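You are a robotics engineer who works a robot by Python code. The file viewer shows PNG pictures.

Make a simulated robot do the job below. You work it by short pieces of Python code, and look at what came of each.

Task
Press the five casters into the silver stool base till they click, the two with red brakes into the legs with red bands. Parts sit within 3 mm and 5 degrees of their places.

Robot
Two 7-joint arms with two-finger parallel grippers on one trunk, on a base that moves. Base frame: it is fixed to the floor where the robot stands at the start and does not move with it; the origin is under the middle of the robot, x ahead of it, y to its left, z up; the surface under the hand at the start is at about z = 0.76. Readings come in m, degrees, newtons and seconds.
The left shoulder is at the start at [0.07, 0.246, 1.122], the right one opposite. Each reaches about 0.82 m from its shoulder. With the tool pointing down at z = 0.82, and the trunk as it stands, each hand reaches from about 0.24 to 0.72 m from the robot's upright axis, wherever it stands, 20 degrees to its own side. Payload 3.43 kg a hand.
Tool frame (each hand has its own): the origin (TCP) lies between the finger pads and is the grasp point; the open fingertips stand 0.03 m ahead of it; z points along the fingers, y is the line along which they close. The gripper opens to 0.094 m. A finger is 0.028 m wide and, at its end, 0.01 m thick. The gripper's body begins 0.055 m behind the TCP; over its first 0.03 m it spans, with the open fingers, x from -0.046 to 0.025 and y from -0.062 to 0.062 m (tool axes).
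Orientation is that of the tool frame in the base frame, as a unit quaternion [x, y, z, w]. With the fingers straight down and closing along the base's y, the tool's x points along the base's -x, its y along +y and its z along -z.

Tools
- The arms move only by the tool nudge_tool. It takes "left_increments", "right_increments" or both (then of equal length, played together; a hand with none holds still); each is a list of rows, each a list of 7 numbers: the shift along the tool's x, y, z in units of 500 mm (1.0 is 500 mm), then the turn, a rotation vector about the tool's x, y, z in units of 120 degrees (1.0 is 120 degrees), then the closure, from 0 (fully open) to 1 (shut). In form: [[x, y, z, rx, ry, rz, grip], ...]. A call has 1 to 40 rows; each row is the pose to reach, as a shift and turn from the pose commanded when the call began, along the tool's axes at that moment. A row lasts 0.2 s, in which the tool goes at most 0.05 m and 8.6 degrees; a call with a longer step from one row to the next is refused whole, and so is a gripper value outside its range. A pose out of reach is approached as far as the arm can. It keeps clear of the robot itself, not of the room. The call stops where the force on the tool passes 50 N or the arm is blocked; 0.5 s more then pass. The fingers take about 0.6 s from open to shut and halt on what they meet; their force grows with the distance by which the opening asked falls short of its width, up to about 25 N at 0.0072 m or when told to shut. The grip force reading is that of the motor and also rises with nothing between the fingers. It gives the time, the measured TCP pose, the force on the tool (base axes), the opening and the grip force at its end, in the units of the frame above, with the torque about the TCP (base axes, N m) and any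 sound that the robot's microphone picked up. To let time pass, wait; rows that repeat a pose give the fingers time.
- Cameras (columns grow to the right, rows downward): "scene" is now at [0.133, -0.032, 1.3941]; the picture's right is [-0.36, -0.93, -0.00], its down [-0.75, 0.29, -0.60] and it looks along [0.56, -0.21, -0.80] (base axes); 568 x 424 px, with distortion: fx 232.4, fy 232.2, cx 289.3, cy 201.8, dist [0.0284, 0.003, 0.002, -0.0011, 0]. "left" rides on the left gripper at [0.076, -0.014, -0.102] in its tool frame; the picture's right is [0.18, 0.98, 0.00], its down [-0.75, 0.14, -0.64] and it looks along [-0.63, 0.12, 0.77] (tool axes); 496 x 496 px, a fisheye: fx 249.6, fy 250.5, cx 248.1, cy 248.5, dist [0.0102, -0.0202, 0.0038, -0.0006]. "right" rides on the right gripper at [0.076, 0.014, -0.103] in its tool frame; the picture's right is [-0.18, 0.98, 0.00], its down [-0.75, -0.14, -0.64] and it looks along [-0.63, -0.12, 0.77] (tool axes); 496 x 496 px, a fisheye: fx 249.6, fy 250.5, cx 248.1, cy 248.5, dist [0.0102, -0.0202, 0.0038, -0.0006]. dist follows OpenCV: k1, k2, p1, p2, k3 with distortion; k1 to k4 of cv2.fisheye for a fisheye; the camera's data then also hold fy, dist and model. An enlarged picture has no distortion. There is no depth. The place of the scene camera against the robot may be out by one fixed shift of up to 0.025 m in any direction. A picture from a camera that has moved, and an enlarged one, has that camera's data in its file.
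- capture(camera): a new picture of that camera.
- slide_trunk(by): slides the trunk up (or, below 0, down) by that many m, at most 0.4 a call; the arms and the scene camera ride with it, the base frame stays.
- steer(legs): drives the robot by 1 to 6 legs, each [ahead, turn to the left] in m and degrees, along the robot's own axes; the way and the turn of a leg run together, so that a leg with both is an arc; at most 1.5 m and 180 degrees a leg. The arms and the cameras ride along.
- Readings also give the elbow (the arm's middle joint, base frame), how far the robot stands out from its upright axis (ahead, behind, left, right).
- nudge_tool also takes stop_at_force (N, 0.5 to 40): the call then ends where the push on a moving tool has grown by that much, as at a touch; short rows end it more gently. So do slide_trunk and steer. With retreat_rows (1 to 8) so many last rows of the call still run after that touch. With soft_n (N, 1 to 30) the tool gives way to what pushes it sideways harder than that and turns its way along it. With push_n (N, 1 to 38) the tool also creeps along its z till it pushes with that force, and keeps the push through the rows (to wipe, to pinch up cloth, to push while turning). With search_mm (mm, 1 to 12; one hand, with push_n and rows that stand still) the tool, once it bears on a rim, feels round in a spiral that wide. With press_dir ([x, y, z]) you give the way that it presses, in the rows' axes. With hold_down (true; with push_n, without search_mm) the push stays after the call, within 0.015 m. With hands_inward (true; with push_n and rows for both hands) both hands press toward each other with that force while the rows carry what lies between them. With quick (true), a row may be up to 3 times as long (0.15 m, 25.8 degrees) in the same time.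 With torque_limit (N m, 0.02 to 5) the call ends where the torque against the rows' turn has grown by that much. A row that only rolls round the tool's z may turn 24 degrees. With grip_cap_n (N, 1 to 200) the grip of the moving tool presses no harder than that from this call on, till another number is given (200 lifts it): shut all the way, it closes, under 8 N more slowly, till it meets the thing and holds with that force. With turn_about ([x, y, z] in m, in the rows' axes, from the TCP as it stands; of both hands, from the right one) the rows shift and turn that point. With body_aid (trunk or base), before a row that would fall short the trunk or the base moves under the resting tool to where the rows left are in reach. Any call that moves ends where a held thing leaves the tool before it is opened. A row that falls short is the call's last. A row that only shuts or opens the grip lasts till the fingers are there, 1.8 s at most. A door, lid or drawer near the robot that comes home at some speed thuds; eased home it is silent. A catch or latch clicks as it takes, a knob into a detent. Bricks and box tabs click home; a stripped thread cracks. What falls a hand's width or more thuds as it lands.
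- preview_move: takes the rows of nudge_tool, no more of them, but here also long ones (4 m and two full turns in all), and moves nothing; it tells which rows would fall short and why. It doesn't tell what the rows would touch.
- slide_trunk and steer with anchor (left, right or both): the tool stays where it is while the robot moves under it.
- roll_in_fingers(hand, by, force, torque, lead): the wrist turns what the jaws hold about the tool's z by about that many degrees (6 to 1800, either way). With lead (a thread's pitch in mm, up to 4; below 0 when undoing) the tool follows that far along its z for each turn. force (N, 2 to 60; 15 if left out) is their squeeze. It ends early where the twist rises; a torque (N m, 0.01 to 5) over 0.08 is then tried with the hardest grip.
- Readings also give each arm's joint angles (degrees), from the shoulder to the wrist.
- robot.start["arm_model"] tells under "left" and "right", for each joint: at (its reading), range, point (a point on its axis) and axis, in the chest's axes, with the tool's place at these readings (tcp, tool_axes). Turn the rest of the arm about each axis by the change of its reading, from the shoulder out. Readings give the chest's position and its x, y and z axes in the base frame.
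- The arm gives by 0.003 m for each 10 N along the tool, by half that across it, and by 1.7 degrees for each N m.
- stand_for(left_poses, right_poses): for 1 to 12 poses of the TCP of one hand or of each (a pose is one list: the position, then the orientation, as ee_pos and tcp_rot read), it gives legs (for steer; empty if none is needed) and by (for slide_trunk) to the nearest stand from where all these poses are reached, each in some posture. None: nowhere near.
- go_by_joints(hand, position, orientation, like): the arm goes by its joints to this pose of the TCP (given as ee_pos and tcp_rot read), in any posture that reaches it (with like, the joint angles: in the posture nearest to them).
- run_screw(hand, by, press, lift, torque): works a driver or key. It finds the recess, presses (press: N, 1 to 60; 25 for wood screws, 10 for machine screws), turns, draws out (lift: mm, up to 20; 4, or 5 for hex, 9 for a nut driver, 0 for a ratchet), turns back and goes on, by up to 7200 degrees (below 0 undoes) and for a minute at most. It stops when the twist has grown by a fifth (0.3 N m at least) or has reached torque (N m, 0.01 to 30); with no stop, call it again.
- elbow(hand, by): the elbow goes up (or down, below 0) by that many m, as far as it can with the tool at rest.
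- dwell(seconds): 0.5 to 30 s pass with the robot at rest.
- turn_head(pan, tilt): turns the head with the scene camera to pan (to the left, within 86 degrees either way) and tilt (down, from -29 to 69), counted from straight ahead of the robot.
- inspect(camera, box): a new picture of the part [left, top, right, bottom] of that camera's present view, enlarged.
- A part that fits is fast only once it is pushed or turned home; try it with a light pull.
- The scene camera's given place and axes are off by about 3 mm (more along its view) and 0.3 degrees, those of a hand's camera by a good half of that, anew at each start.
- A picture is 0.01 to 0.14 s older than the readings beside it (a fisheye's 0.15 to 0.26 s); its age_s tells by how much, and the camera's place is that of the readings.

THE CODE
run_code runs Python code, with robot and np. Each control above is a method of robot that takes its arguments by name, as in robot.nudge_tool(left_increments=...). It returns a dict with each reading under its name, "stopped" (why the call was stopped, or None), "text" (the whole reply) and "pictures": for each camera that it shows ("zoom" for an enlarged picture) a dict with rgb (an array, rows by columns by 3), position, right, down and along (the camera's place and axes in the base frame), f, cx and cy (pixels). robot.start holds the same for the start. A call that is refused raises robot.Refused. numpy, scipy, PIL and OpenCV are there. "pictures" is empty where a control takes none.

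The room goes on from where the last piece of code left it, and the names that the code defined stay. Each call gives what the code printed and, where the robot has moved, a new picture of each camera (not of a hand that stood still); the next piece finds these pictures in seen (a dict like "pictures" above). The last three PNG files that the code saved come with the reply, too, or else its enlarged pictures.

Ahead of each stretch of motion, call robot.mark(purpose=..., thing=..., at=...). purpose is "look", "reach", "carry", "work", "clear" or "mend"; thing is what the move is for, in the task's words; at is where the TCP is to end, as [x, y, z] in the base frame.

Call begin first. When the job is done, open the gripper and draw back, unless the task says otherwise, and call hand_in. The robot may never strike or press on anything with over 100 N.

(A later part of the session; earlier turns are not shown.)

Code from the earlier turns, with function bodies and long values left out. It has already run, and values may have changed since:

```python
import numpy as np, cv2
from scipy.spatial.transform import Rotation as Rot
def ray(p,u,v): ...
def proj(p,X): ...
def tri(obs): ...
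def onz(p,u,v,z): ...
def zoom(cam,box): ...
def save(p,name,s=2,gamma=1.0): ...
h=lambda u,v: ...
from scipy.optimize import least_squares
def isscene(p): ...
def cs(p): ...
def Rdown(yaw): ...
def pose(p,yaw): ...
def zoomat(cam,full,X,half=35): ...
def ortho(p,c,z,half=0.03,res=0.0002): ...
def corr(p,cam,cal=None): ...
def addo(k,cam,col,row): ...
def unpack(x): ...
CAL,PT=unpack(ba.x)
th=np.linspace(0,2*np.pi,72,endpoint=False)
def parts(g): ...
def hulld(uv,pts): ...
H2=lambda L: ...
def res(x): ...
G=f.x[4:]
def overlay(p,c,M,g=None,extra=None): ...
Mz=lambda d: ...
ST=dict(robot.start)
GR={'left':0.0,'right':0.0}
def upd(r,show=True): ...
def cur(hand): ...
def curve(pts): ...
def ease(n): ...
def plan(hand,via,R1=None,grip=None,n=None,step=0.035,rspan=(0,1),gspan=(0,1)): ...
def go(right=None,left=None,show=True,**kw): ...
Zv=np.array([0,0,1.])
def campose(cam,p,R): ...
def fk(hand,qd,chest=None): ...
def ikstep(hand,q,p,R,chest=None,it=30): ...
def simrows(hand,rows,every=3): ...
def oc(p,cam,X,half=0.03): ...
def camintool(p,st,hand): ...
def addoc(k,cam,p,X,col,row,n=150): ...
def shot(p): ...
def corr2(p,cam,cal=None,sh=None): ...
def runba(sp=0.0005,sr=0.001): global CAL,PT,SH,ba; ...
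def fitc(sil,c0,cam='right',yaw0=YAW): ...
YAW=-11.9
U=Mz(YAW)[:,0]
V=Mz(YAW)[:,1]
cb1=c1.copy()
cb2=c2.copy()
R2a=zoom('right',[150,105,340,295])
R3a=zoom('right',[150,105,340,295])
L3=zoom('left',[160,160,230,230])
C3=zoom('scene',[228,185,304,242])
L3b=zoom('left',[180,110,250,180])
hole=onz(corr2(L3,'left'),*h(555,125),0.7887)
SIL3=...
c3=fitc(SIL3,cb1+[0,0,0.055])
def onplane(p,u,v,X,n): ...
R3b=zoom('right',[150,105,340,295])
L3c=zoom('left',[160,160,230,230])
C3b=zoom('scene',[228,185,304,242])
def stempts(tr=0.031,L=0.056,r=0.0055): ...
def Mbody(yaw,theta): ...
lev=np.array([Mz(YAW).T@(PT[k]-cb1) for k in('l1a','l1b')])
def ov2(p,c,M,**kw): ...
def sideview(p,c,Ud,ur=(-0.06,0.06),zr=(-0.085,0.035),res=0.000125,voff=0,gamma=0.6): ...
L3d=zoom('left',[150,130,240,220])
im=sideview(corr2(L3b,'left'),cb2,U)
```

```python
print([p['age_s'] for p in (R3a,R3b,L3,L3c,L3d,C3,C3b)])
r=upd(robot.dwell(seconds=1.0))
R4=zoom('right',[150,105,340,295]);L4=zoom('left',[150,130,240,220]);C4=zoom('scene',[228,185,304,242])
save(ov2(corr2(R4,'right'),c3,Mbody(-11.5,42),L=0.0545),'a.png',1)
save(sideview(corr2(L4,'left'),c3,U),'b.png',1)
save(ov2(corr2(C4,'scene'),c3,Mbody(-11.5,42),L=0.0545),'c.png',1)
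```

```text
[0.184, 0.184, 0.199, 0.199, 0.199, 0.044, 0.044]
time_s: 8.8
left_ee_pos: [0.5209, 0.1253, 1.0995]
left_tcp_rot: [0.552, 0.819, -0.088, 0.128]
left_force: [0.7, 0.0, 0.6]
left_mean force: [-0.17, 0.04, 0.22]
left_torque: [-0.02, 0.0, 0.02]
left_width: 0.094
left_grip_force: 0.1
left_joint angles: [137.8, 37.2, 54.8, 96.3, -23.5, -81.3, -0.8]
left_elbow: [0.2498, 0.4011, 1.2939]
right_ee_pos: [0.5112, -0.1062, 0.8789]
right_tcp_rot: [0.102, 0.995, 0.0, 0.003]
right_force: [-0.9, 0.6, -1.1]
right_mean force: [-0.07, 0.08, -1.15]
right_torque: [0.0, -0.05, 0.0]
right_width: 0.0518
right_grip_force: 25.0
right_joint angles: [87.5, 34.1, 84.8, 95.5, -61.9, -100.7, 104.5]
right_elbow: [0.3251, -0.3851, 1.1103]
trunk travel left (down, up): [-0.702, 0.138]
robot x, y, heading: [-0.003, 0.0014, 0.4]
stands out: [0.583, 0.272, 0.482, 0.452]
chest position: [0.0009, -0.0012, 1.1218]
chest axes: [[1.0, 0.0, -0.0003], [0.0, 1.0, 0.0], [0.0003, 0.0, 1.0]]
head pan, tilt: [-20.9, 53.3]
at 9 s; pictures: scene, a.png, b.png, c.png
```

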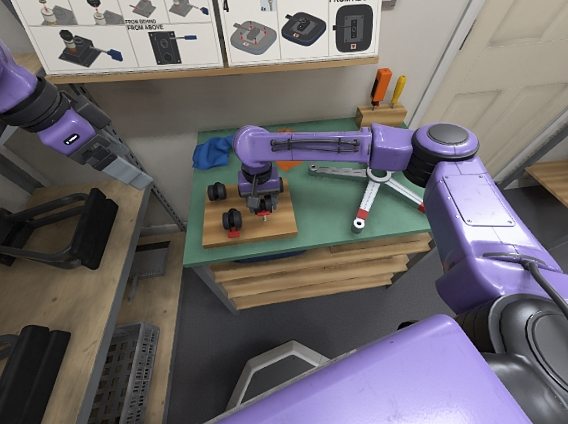

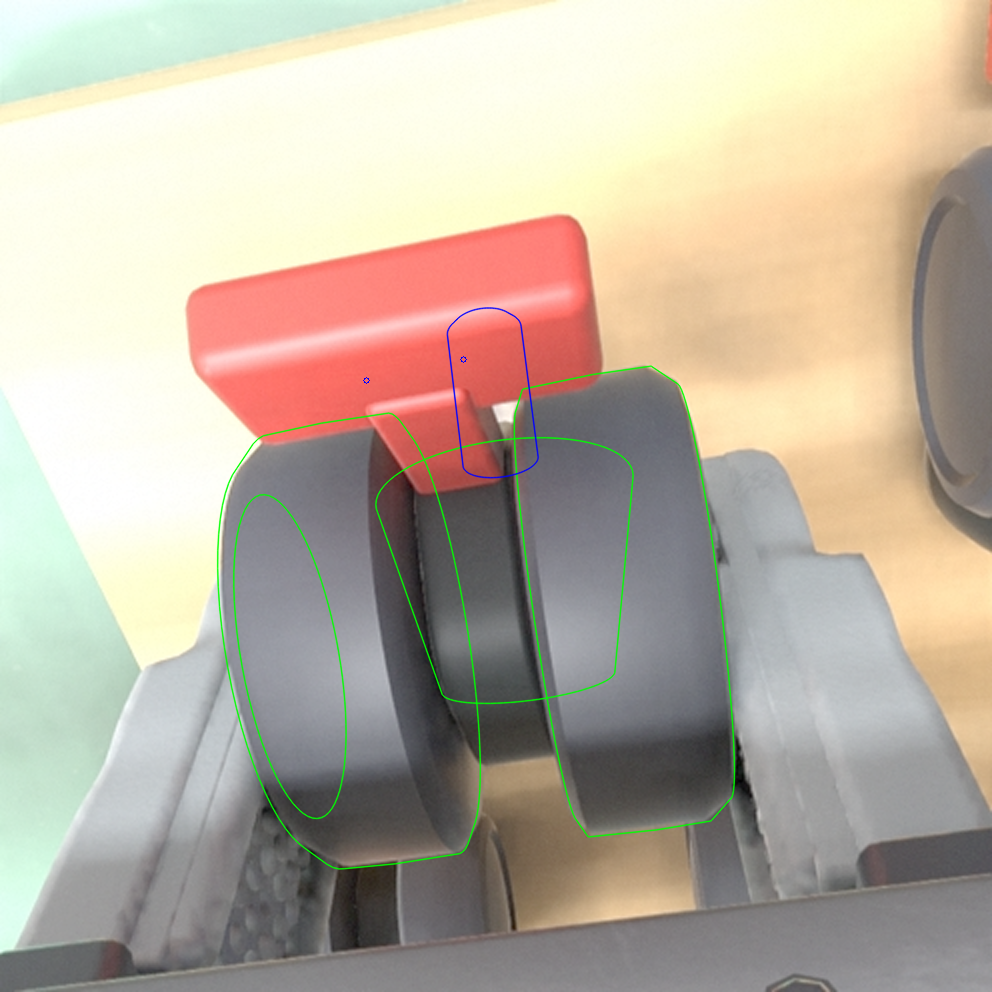

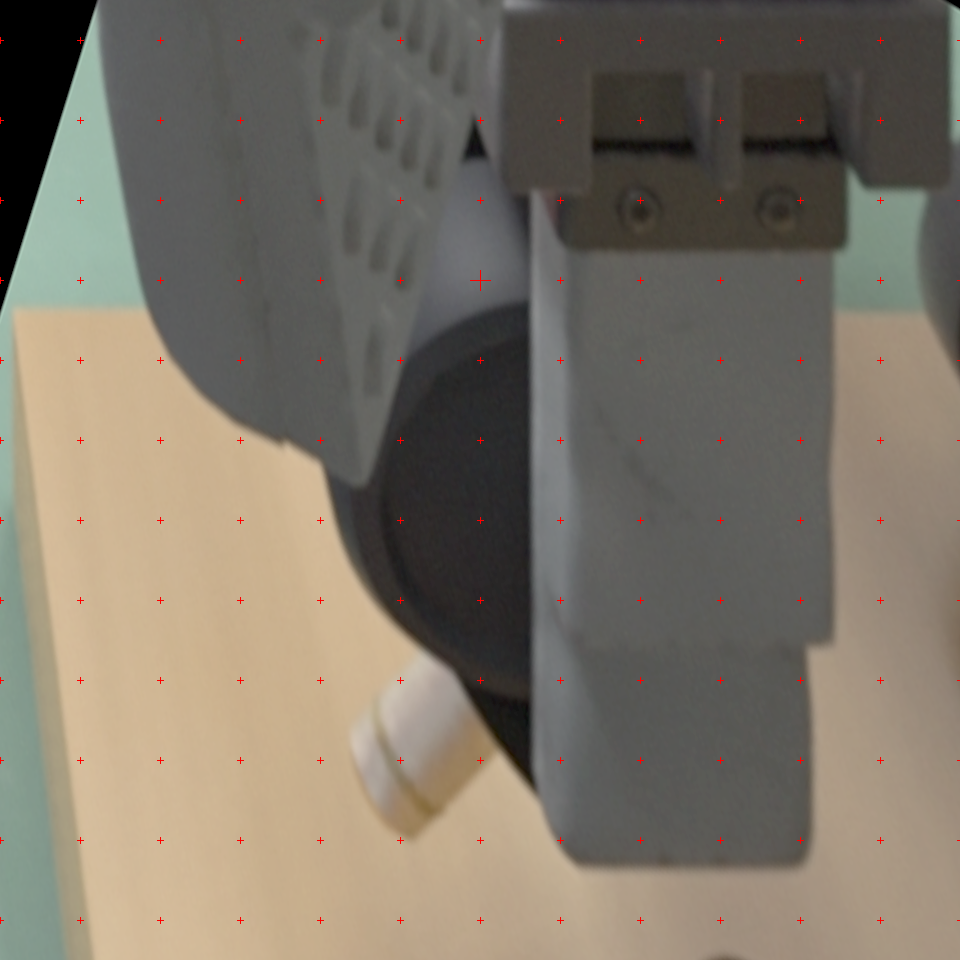

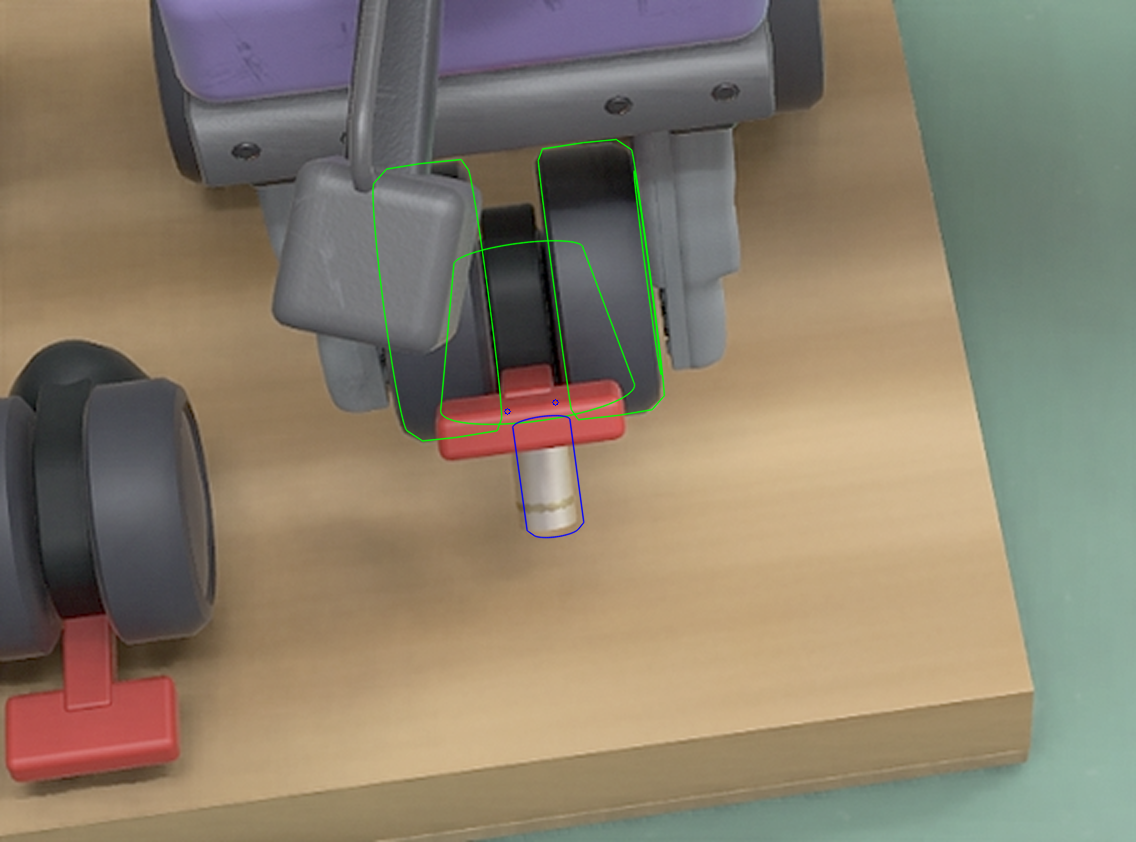

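```python
AX=np.array([-0.0113,0,-0.0012])   # axle from TCP in U,V,Z
TIP=np.array([-0.0125,0,-0.0615])
Mw=Mz(YAW)
tg=PT['A']-Mw@(AX+TIP)+Mw@[0.030,0.012,0.016]
p0,R0=cur('right')
rr=plan('right',[(p0+tg)/2+[0,0,0.02],tg],Rdown(YAW),n=14)
rl=[[0,0,0,0,0,0,min(0.55,0.1*(i+1))] for i in range(14)]
robot.mark(purpose='carry',thing='caster with red brake',at=[float(a) for a in tg])
r=go(right=rr+[rr[-1]]*2,left=rl+[rl[-1]]*2);print(tg)
```

```text
time_s: 12.1
left_ee_pos: [0.5204, 0.1252, 1.0995]
left_tcp_rot: [0.552, 0.819, -0.089, 0.128]
left_force: [-0.5, -0.6, 0.6]
left_mean force: [0.03, 0.01, -0.08]
left_torque: [0.04, -0.02, 0.03]
left_width: 0.0418
left_grip_force: 0.0
left_joint angles: [137.8, 37.3, 54.7, 96.4, -23.6, -81.2, -0.8]
left_elbow: [0.2468, 0.4021, 1.2934]
right_ee_pos: [0.4494, -0.3601, 0.8751]
right_tcp_rot: [0.102, 0.995, -0.002, -0.002]
right_force: [-0.4, 0.0, -1.1]
right_mean force: [-0.12, -0.23, -1.25]
right_torque: [0.0, -0.02, 0.02]
right_width: 0.0518
right_grip_force: 25.2
right_joint angles: [87.6, 77.5, 83.1, 111.9, -63.9, -98.5, 76.6]
right_elbow: [0.1609, -0.5253, 1.1147]
left joints allow a turn about the tool's z of: [230.0, -230.0]
right joints allow a turn about the tool's z of: [90.0, -250.0]
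trunk travel left (down, up): [-0.702, 0.138]
robot x, y, heading: [-0.003, 0.0014, 0.4]
stands out: [0.567, 0.272, 0.482, 0.59]
chest position: [0.0004, -0.0006, 1.1223]
chest axes: [[1.0, 0.0, -0.0002], [0.0, 1.0, 0.0001], [0.0002, -0.0001, 1.0]]
head pan, tilt: [-20.9, 53.3]
[ 0.4495 -0.3601  0.8732]
at 12 s; pictures: scene, right, left
```

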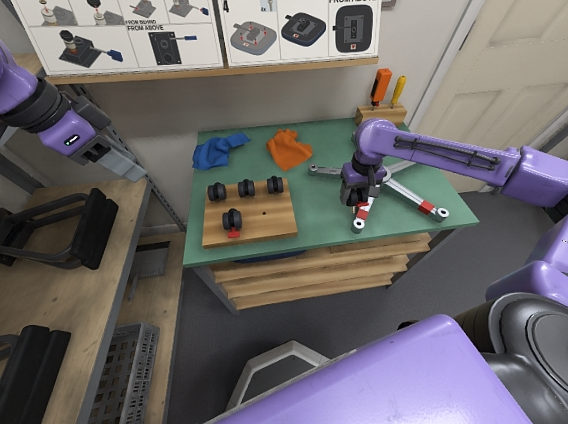

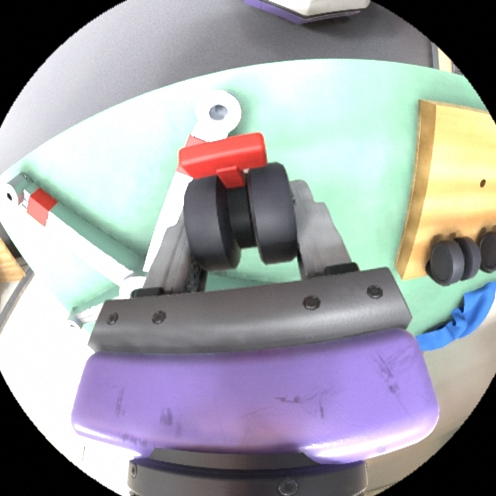

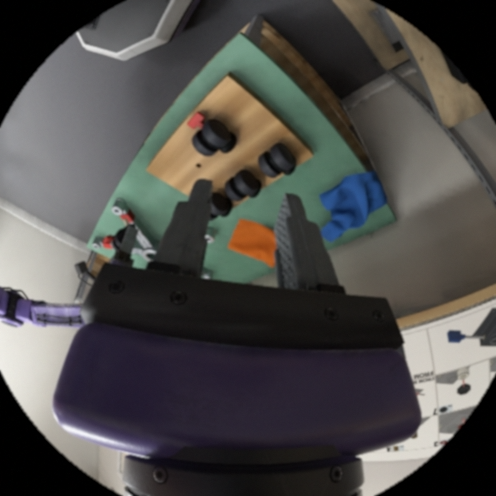

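```python
S5=dict(seen);ST5=dict(ST)
R5=zoom('right',[150,105,340,295]);R5s=zoom('right',[180,75,256,151]);L5=zoom('left',[95,192,155,252]);C5=zoom('scene',[325,180,401,237])
def camM(p): return np.stack([p['right'],p['down'],p['along']],1)
pc=corr(R3a,'right');c_cam=camM(pc).T@(c3-pc['position']);M_cam=camM(pc).T@Mz(-11.5)
def held(p):
    pc=corr(p,'right');return camM(pc)@c_cam+pc['position'],camM(pc)@M_cam
c5,M5=held(R5);print(c5,Mw.T@(c5-cur('right')[0]),Rot.from_matrix(M5).as_euler('ZYX',degrees=True),camintool(R5,ST,'right'))
Ry=lambda d:Rot.from_euler('y',d,degrees=True).as_matrix()
def circ(im,p,X,r,col=(255,0,0)):
    uv=(proj(p,X+np.stack([r*np.cos(th),r*np.sin(th),0*th],1))+.5)*2-.5
    cv2.polylines(im,[(uv*16).astype(np.int32)],True,col,1,cv2.LINE_AA,4);return im
for p,cam,n in((L5,'left','b'),(C5,'scene','c')):
    pp=corr2(p,cam);im=ov2(pp,c5,M5@Ry(42),L=0.0545);circ(im,pp,PT['A'],0.0072);circ(im,pp,PT['A'],0.0155);save(im,n+'.png',1)
im=ortho(corr(R5s,'right'),PT['A'],PT['A'][2],0.025,0.0001).copy();im=(255*(im/255.)**3).astype(np.uint8)
cv2.circle(im,(250,250),72,(255,0,0),1);cv2.circle(im,(250,250),155,(255,0,0),1)
im2=cv2.resize(ov2(corr(R5,'right'),c5,M5@Ry(47),L=0.0545),(501,501),interpolation=cv2.INTER_AREA)
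save(np.hstack([im,im2]),'a.png',1.5)
```

```text
[ 0.4369 -0.3561  0.8725] [-0.013   0.0013 -0.0026] [-11.5721   0.439   -0.1586] (array([ 0.0786,  0.0154, -0.1018]), array([-0.1853,  0.9826, -0.0007]), array([-0.6312, -0.1186,  0.7664]))
at 12 s; pictures: b.png, c.png, a.png
```

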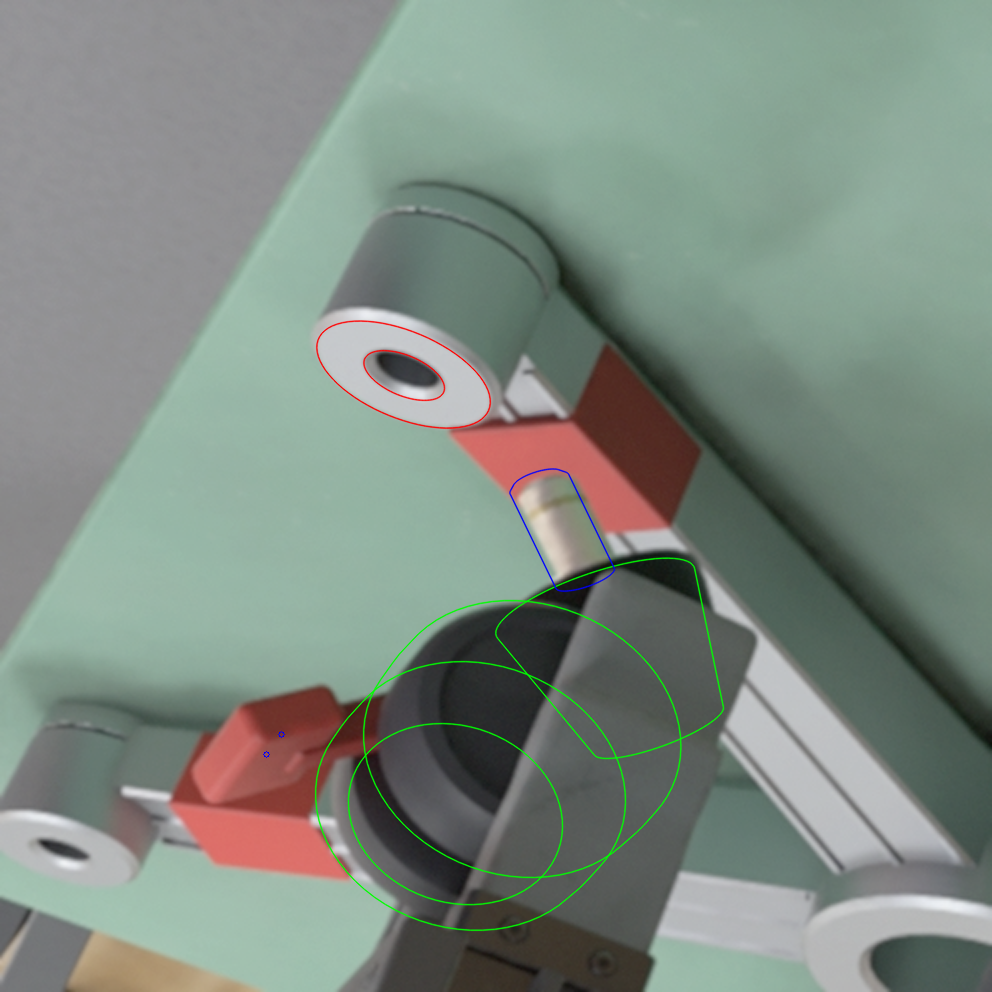

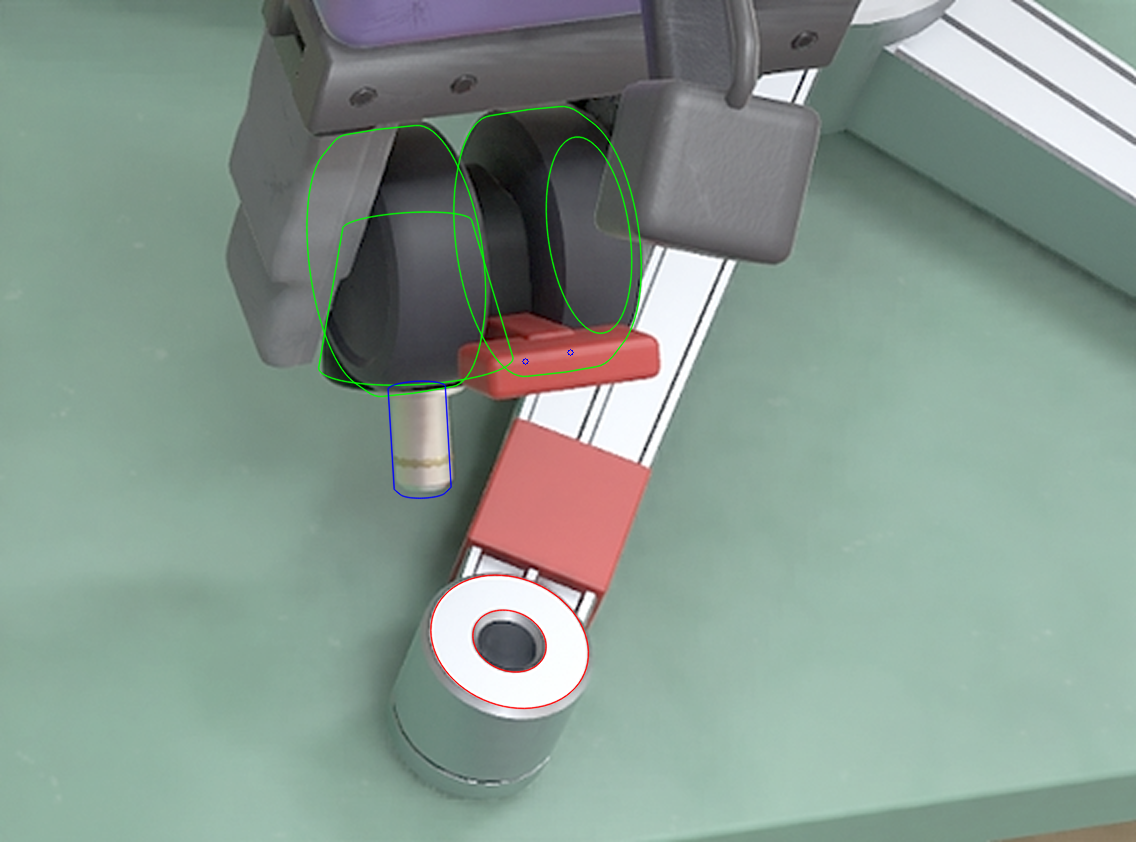

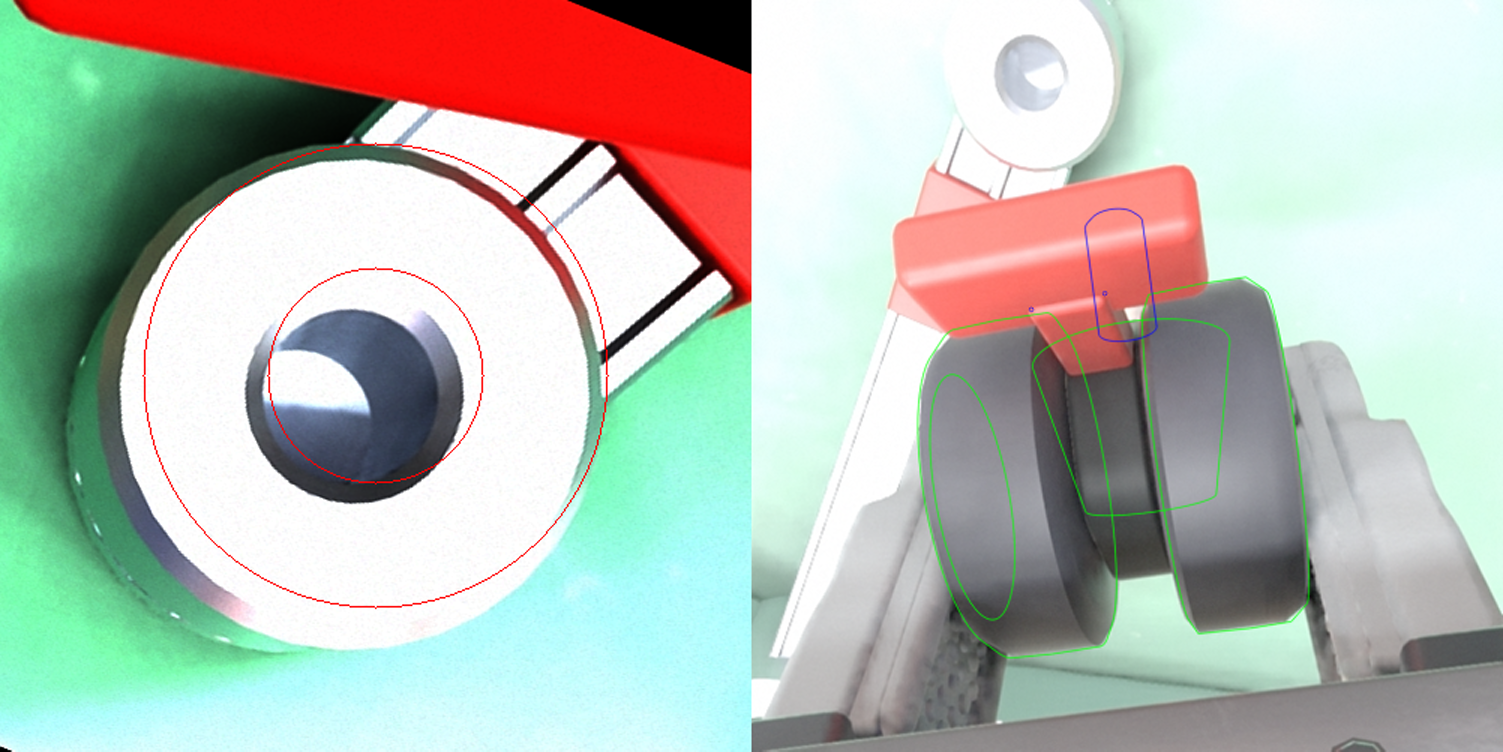

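```python
pl,ps=corr2(L5,'left'),corr2(C5,'scene')
SS=[(pl,'s',H2([(518,495),(530,483),(548,474),(566,476),(575,492),(592,525),(608,558),(553,578),(540,548),(527,517)])),
(pl,'p',H2([(505,602),(470,606),(435,624),(405,660),(385,700),(378,740),(390,785),(425,828),(470,850)])),
(pl,'m',H2([(352,785),(360,830),(400,878),(445,900)])),
(ps,'s',H2([(390,400),(392,440),(394,475),(398,488),(420,493),(444,489),(450,478),(449,440),(447,400)])),
(ps,'p',H2([(415,122),(445,138),(470,185),(484,250),(488,310),(420,389),(385,392)])),
(ps,'m',H2([(462,150),(480,117),(520,108),(570,103),(642,260),(637,320)]))]
P=parts(G);cpr=c5+[0.0014,-0.0014,0.0005]
def res(x):
    M=M5@Ry(np.degrees(x[3]));P['s']=stempts(x[4],x[5],x[6]);r=[]
    for p,n,pts in SS: r+=list(hulld(proj(p,P[n]@M.T+x[:3]),pts))
    return np.concatenate([r,(x[:3]-cpr)/[0.0005,0.0005,0.001]])
f5=least_squares(res,np.concatenate([cpr,[0.77,0.031,0.054,0.0055]]),x_scale=0.001,loss='soft_l1')
x=f5.x;print(x[:3],cpr,np.degrees(x[3]),x[4:],f5.fun.round(1))
tip5=x[:3]+M5@Ry(np.degrees(x[3]))@[x[4],0,-x[5]];print('tip-axle',Mw.T@(tip5-x[:3]),'tip-socket',Mw.T@(tip5-PT['A']),'axle-tcp',Mw.T@(x[:3]-cur('right')[0]))
save(ov2(pl,x[:3],M5@Ry(np.degrees(x[3])),tr=x[4],L=x[5],r=x[6]),'a.png',1)
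save(sideview(pl,cpr,U),'b.png',1)
```

```text
[ 0.4388 -0.3578  0.8702] [ 0.4383 -0.3575  0.873 ] 40.02387703532141 [0.0275 0.0546 0.0052] [ -0.3  -1.1   0.2  -0.3  -1.7  -0.7  -0.1   0.4   0.2  -0.1  -1.3   0.9
   2.    0.9  -0.7   0.3   0.9   0.2  -3.1 -10.9 -10.1  -9.5  -9.6   2.2
   2.1   2.    1.8   0.2   0.   -0.8  -0.5  -0.6   0.8   1.6   1.7   1.
   2.    0.2  -0.4  -0.5   0.3   0.5   1.6   1.2   2.5   0.9  -0.4  -2.8]
tip-axle [-0.0145 -0.0002 -0.0594] tip-socket [0.0282 0.0118 0.0163] axle-tcp [-0.0109  0.0001 -0.0049]
at 12 s; pictures: a.png, b.png
```

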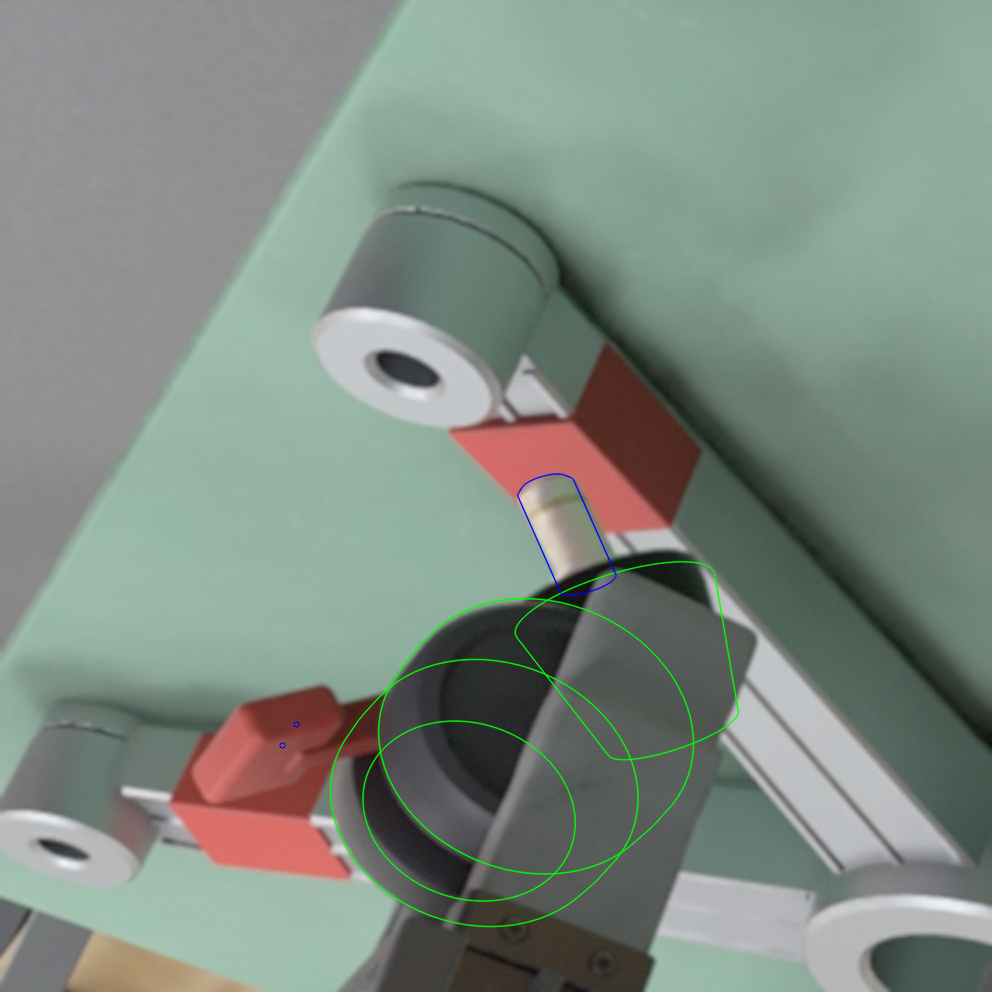

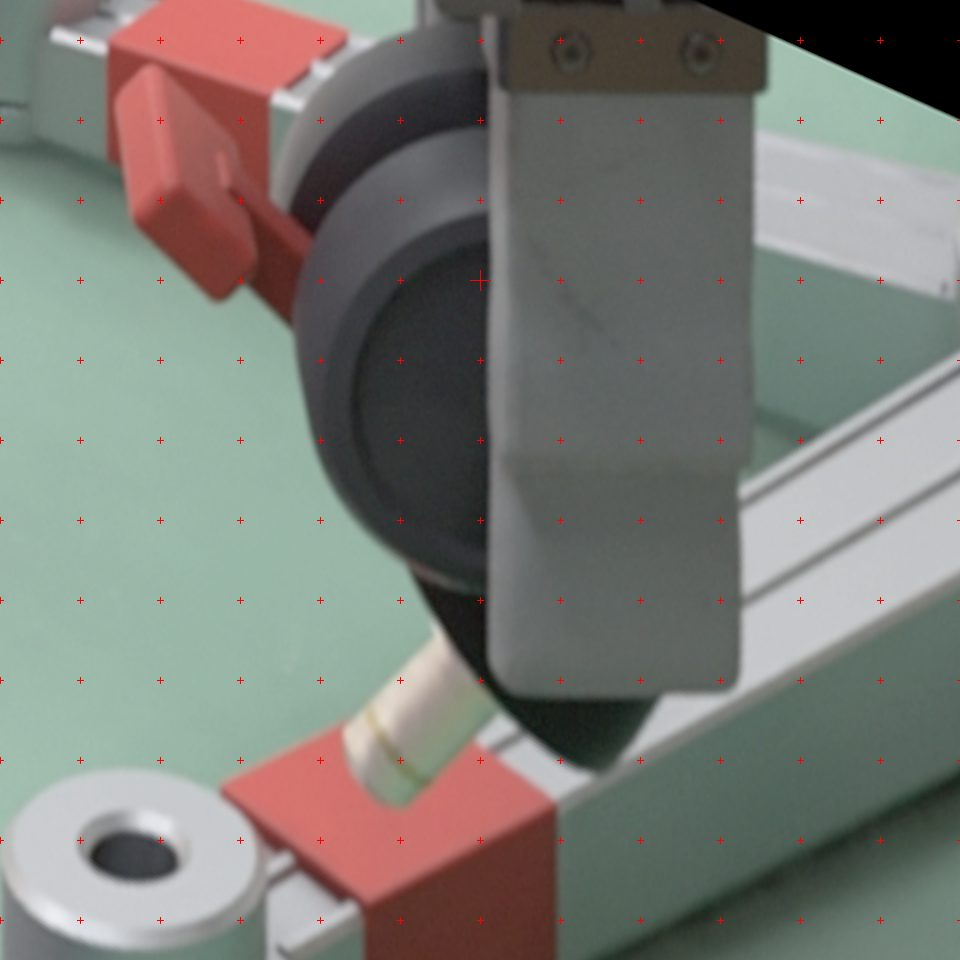

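```python
p0,R0=cur('right')
tg=p0+Mw@[-0.0298,-0.012,-0.0175]
robot.mark(purpose='carry',thing='caster with red brake',at=[float(a) for a in tg])
r=go(right=plan('right',[tg+[0,0,0.016],tg],n=8),stop_at_force=4);print(tg)
def look(X,tag=None,half=22):
    global Lz,Cz,Rz
    Lz=zoomat('left',robot.capture(camera='left')['pictures']['left'],X,half+4)
    Cz=zoomat('scene',corr(robot.capture(camera='scene')['pictures']['scene'],'scene'),X,half+6)
    Rz=zoom('right',[150,105,340,295])
look(PT['A']+[0,0,0.03])
save(sideview(corr2(Lz,'left'),PT['A'],U,ur=(-0.07,0.05),zr=(-0.02,0.1)),'a.png',1);save(Cz,'b.png',gamma=0.7)
```

```text
time_s: 14.3
left_ee_pos: [0.5204, 0.1251, 1.0995]
left_tcp_rot: [0.552, 0.819, -0.089, 0.128]
left_force: [1.2, -0.5, -0.8]
left_torque: [-0.01, -0.02, 0.0]
left_width: 0.0418
left_grip_force: 0.1
left_joint angles: [137.8, 37.3, 54.7, 96.4, -23.6, -81.2, -0.8]
left_elbow: [0.2468, 0.4021, 1.2934]
right_ee_pos: [0.4175, -0.3657, 0.857]
right_tcp_rot: [0.103, 0.995, -0.003, -0.002]
right_force: [0.5, -0.2, -1.6]
right_torque: [-0.03, 0.01, 0.01]
right_width: 0.0518
right_grip_force: 24.6
right_joint angles: [86.4, 83.0, 80.9, 117.7, -67.7, -95.0, 75.8]
right_elbow: [0.1336, -0.5311, 1.1122]
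right joints allow a turn about the tool's z of: [90.0, -240.0]
trunk travel left (down, up): [-0.702, 0.138]
robot x, y, heading: [-0.003, 0.0014, 0.4]
stands out: [0.567, 0.272, 0.482, 0.597]
chest position: [0.0004, -0.0006, 1.1223]
chest axes: [[1.0, 0.0, -0.0003], [0.0, 1.0, 0.0002], [0.0003, -0.0002, 1.0]]
head pan, tilt: [-20.9, 53.3]
[ 0.4178 -0.3657  0.8576]
at 14 s; pictures: scene, right, a.png, b.png
```

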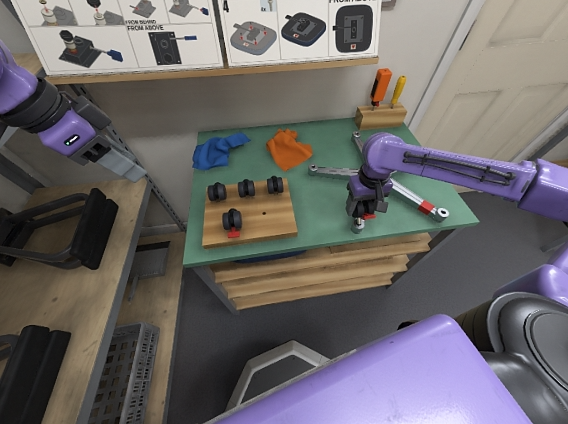

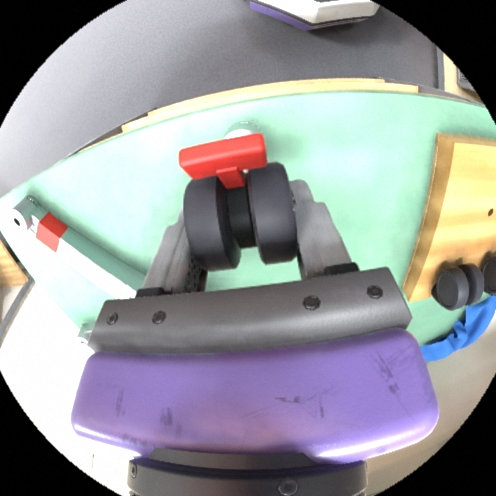

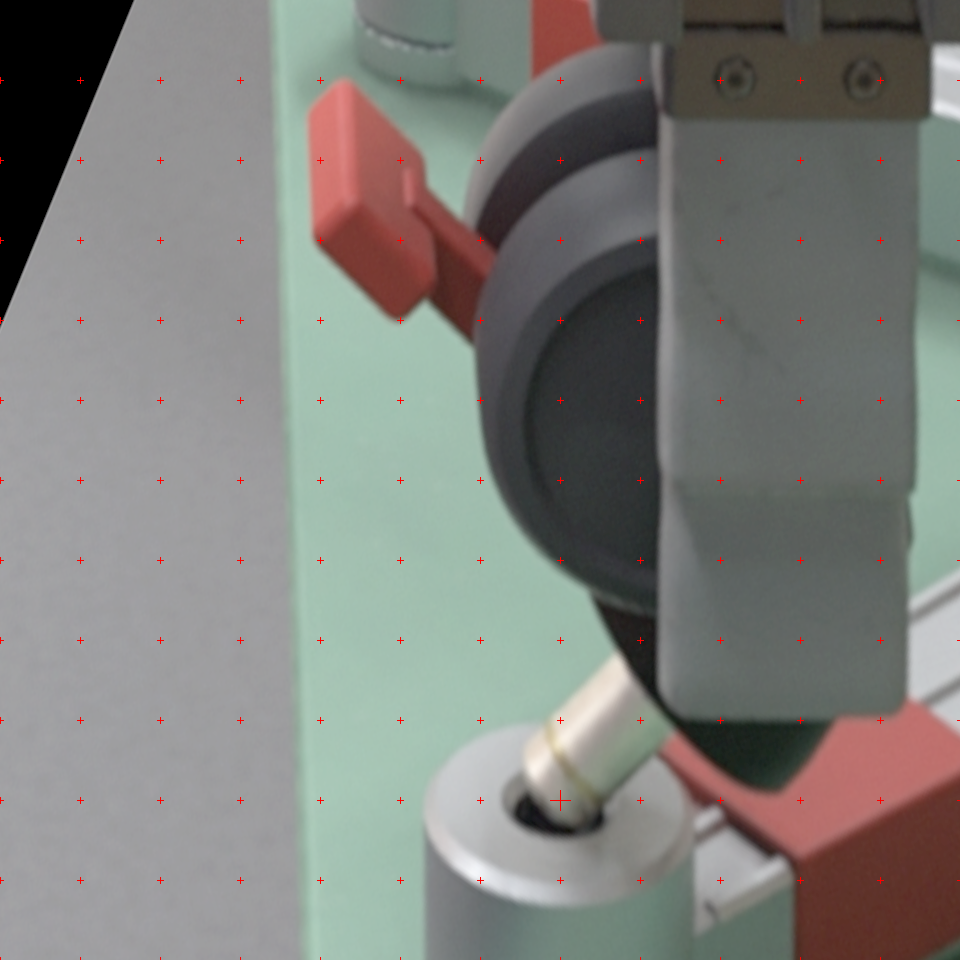

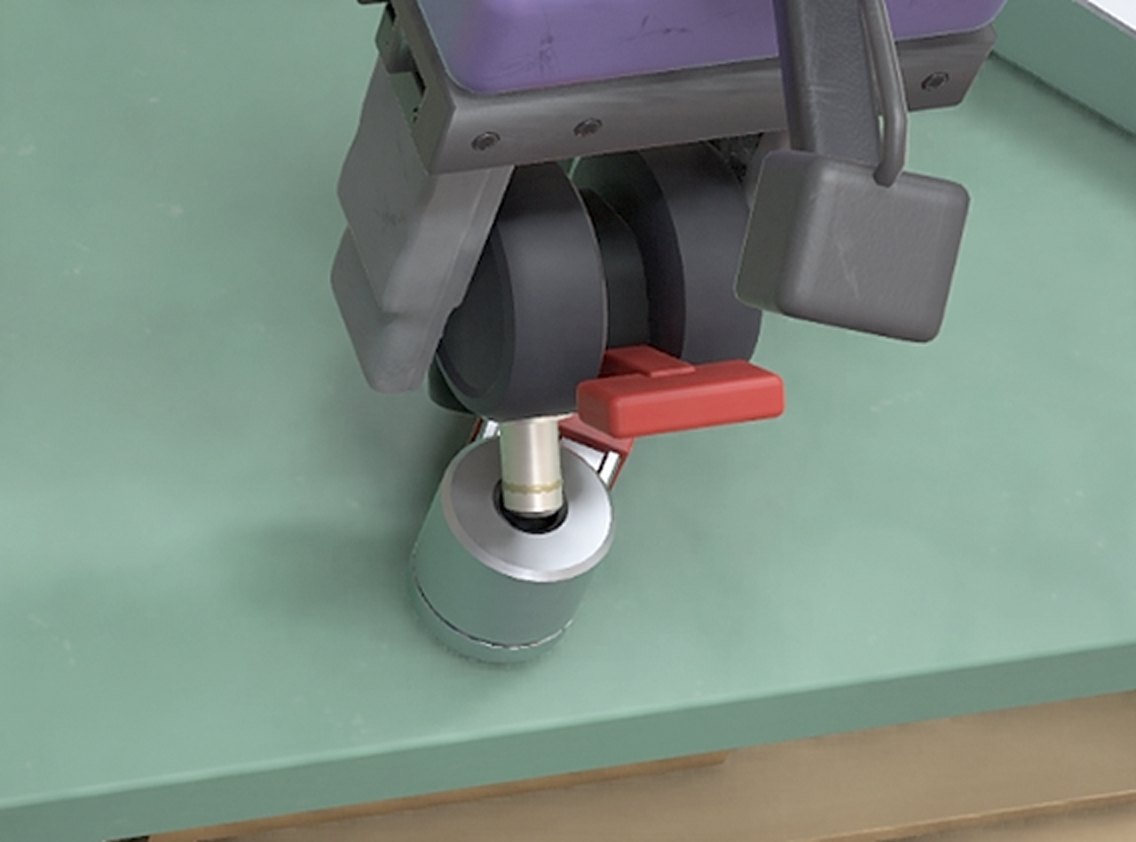

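```python
def rows_from(hand,shifts,grip=None):
    p0,R0=cur(hand);g=GR[hand] if grip is None else grip
    return [[float(v) for v in list(R0.inv().apply(s_)/0.5)+[0,0,0,g]] for s_ in shifts]
def axle_rel(theta,tipu,tipz): return np.array([tipu,0,tipz])-Ry(theta)@[0.0318,0,-0.053]
a0=axle_rel(44,0.0003,0.0025)
seq=[(44,0,0.0005),(43,-0.0007,-0.001),(40,-0.001,-0.0015),(36,-0.001,-0.0018),(32,-0.001,-0.002),(28,-0.001,-0.0022),(24,-0.001,-0.0024),(20,-0.0008,-0.0026),(16,-0.0006,-0.0028),(12,-0.0004,-0.003),(9,-0.0002,-0.0032),(7,0,-0.0034)]
shf=[Mw@(axle_rel(*q)-a0) for q in seq];print(np.array([axle_rel(*q) for q in seq]))
robot.mark(purpose='mend',thing='caster with red brake',at=[float(a) for a in cur('right')[0]+shf[-1]])
r=go(right=rows_from('right',shf),stop_at_force=6)
look(PT['A']+[0,0,0.03]-0.02*U)
save(sideview(corr2(Lz,'left'),PT['A'],U,ur=(-0.09,0.03),zr=(-0.02,0.1)),'a.png',1);save(Cz,'b.png',gamma=0.7)
```

```text
[[ 0.0139  0.      0.0607]
 [ 0.0122  0.      0.0594]
 [ 0.0087  0.      0.0595]
 [ 0.0044  0.      0.0598]
 [ 0.0001  0.      0.0598]
 [-0.0042  0.      0.0595]
 [-0.0085  0.      0.059 ]
 [-0.0126  0.      0.0581]
 [-0.0166  0.      0.0569]
 [-0.0205  0.      0.0555]
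 [-0.0233  0.      0.0541]
 [-0.0251  0.      0.0531]]
time_s: 17.1
left_ee_pos: [0.5185, 0.1249, 1.1006]
left_tcp_rot: [0.552, 0.819, -0.089, 0.128]
left_force: [0.1, -0.4, 0.4]
left_torque: [0.01, -0.01, 0.0]
left_width: 0.0418
left_grip_force: 0.0
left_joint angles: [137.8, 37.3, 54.7, 96.4, -23.6, -81.2, -0.8]
left_elbow: [0.2468, 0.4021, 1.2934]
right_ee_pos: [0.3797, -0.3574, 0.847]
right_tcp_rot: [0.102, 0.995, -0.003, -0.002]
right_force: [-0.8, 0.5, -1.2]
right_torque: [-0.02, -0.06, 0.04]
right_width: 0.0518
right_grip_force: 25.3
right_joint angles: [85.7, 88.4, 78.8, 125.6, -71.5, -93.0, 77.8]
right_elbow: [0.1056, -0.5339, 1.1149]
right joints allow a turn about the tool's z of: [90.0, -250.0]
trunk travel left (down, up): [-0.702, 0.138]
robot x, y, heading: [-0.003, 0.0014, 0.4]
stands out: [0.567, 0.272, 0.482, 0.602]
chest position: [0.0003, -0.0006, 1.1223]
chest axes: [[1.0, 0.0, -0.0002], [0.0, 1.0, 0.0002], [0.0002, -0.0002, 1.0]]
head pan, tilt: [-20.9, 53.3]
at 17 s; pictures: scene, right, a.png, b.png
```

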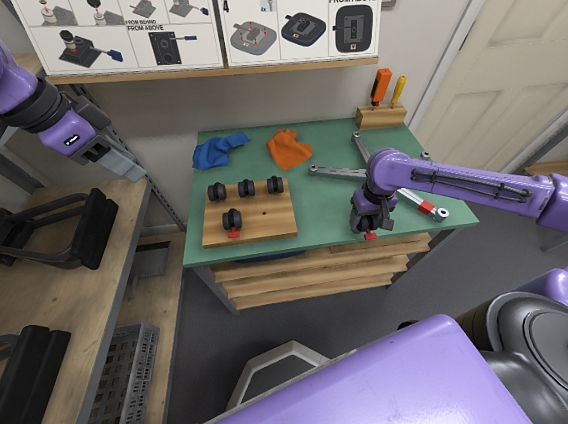

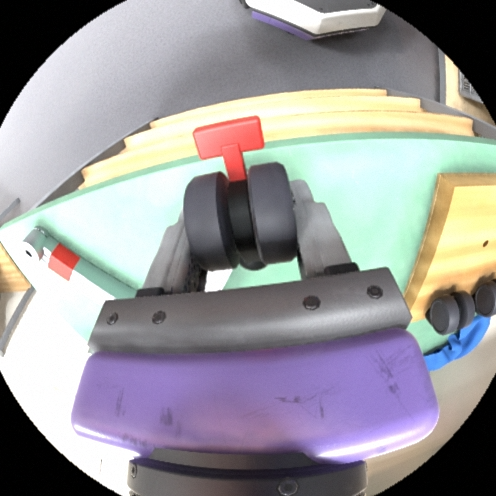

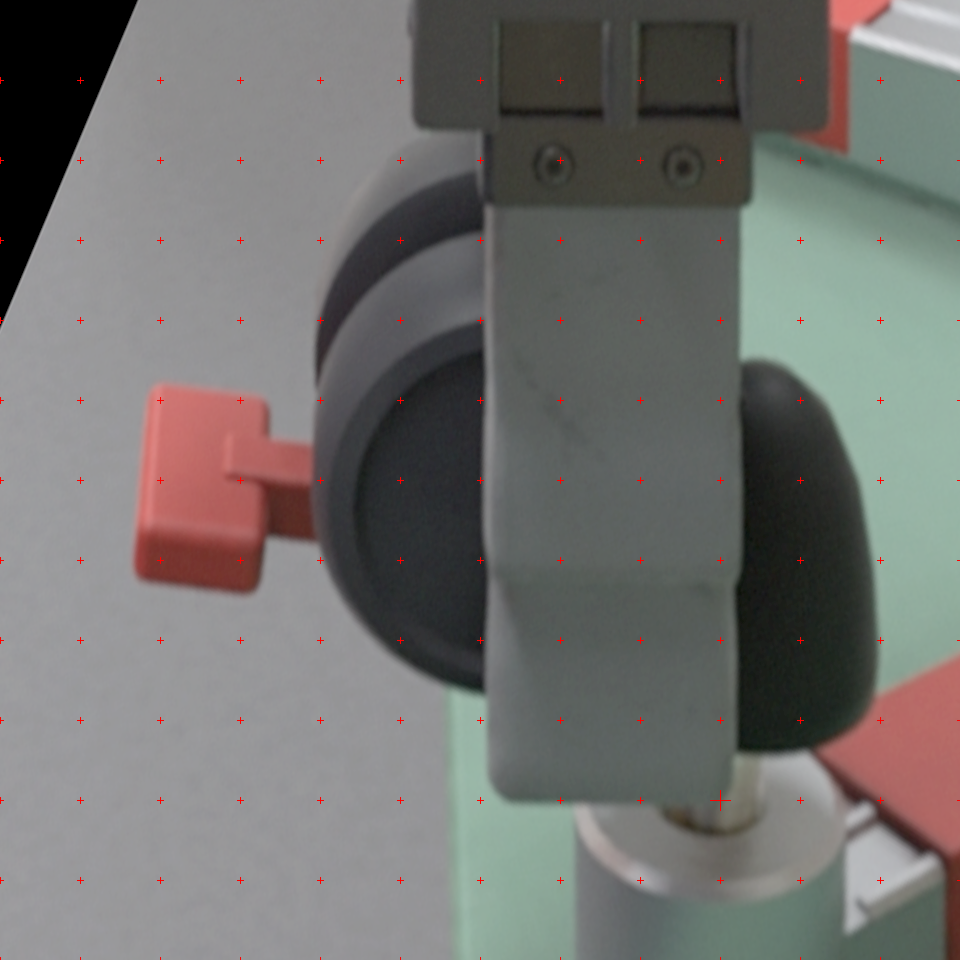

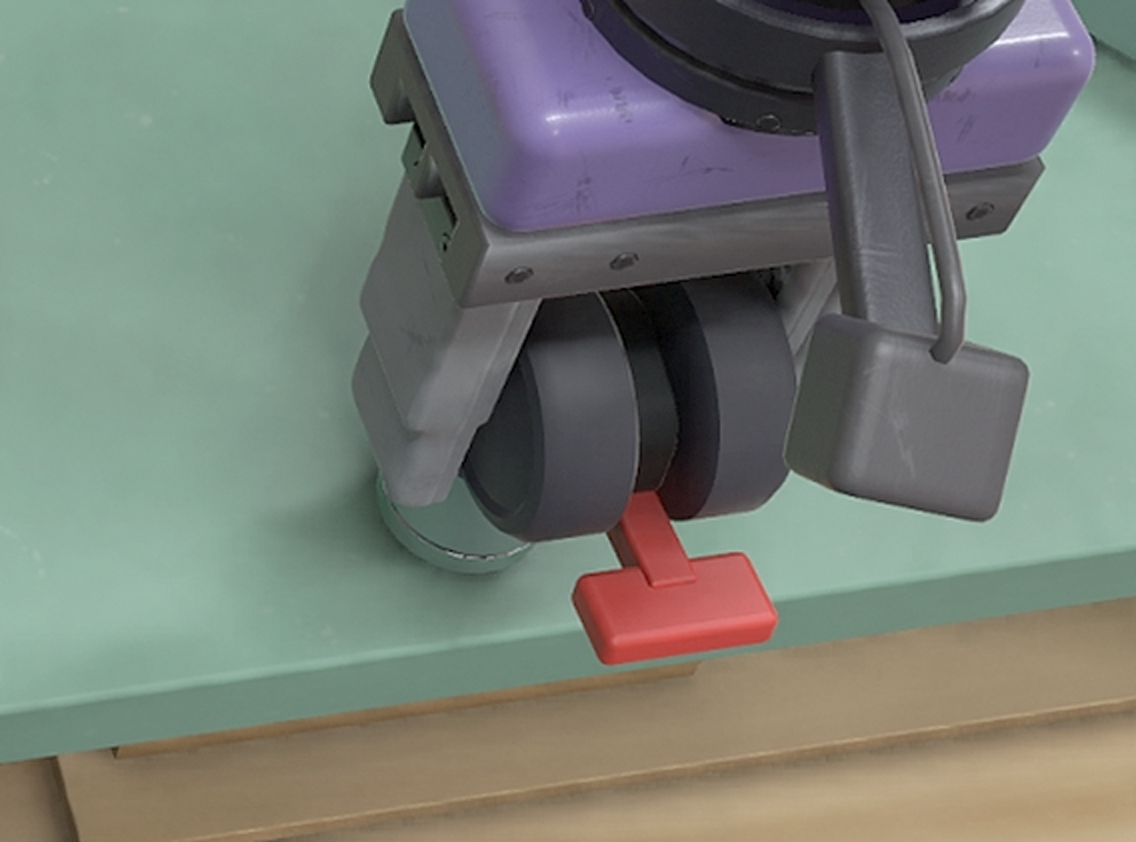

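```python
shf=[Mw@np.array(q)/1000 for q in [(-2,0,-1.3),(-4,0,-2.8),(-5.3,0,-4.5),(-5.4,0,-7),(-5.4,0,-9.5),(-5.4,0,-12),(-5.4,0,-14),(-5.4,0,-16),(-5.4,0,-18),(-5.4,0,-20),(-5.4,0,-22)]]
robot.mark(purpose='work',thing='caster with red brake',at=[float(a) for a in cur('right')[0]+shf[-2]])
r=go(right=rows_from('right',shf),stop_at_force=10)
look(PT['A']+[0,0,0.03]-0.02*U)
save(sideview(corr2(Lz,'left'),PT['A'],U,ur=(-0.09,0.03),zr=(-0.02,0.1)),'a.png',1);save(Rz,'b.png',gamma=0.7)
```

```text
time_s: 19.8
left_ee_pos: [0.5183, 0.1252, 1.1005]
left_tcp_rot: [0.552, 0.819, -0.089, 0.128]
left_force: [0.5, 0.0, 0.5]
left_torque: [-0.02, 0.01, 0.02]
left_width: 0.0418
left_grip_force: 0.0
left_joint angles: [137.8, 37.3, 54.7, 96.4, -23.6, -81.2, -0.8]
left_elbow: [0.2473, 0.4044, 1.292]
right_ee_pos: [0.3757, -0.3567, 0.8327]
right_tcp_rot: [0.102, 0.995, -0.003, -0.002]
right_force: [0.4, 0.7, 1.9]
right_torque: [-0.05, 0.01, 0.0]
right_width: 0.0518
right_grip_force: 24.9
right_joint angles: [84.8, 88.3, 77.0, 125.8, -74.4, -90.4, 77.4]
right_elbow: [0.1079, -0.5343, 1.1142]
right joints allow a turn about the tool's z of: [90.0, -250.0]
trunk travel left (down, up): [-0.703, 0.137]
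robot x, y, heading: [-0.003, 0.0014, 0.4]
stands out: [0.567, 0.272, 0.482, 0.602]
chest position: [-0.0, -0.0003, 1.1221]
chest axes: [[1.0, 0.0, 0.0001], [0.0, 1.0, -0.0001], [-0.0001, 0.0001, 1.0]]
head pan, tilt: [-20.9, 53.3]
stopped in row 11 (right hand): the force on the tool changed by as much as was asked; the commanded pose now lies on the row's line, as far along as the tool got
at 20 s; pictures: scene, right, a.png, b.png
```

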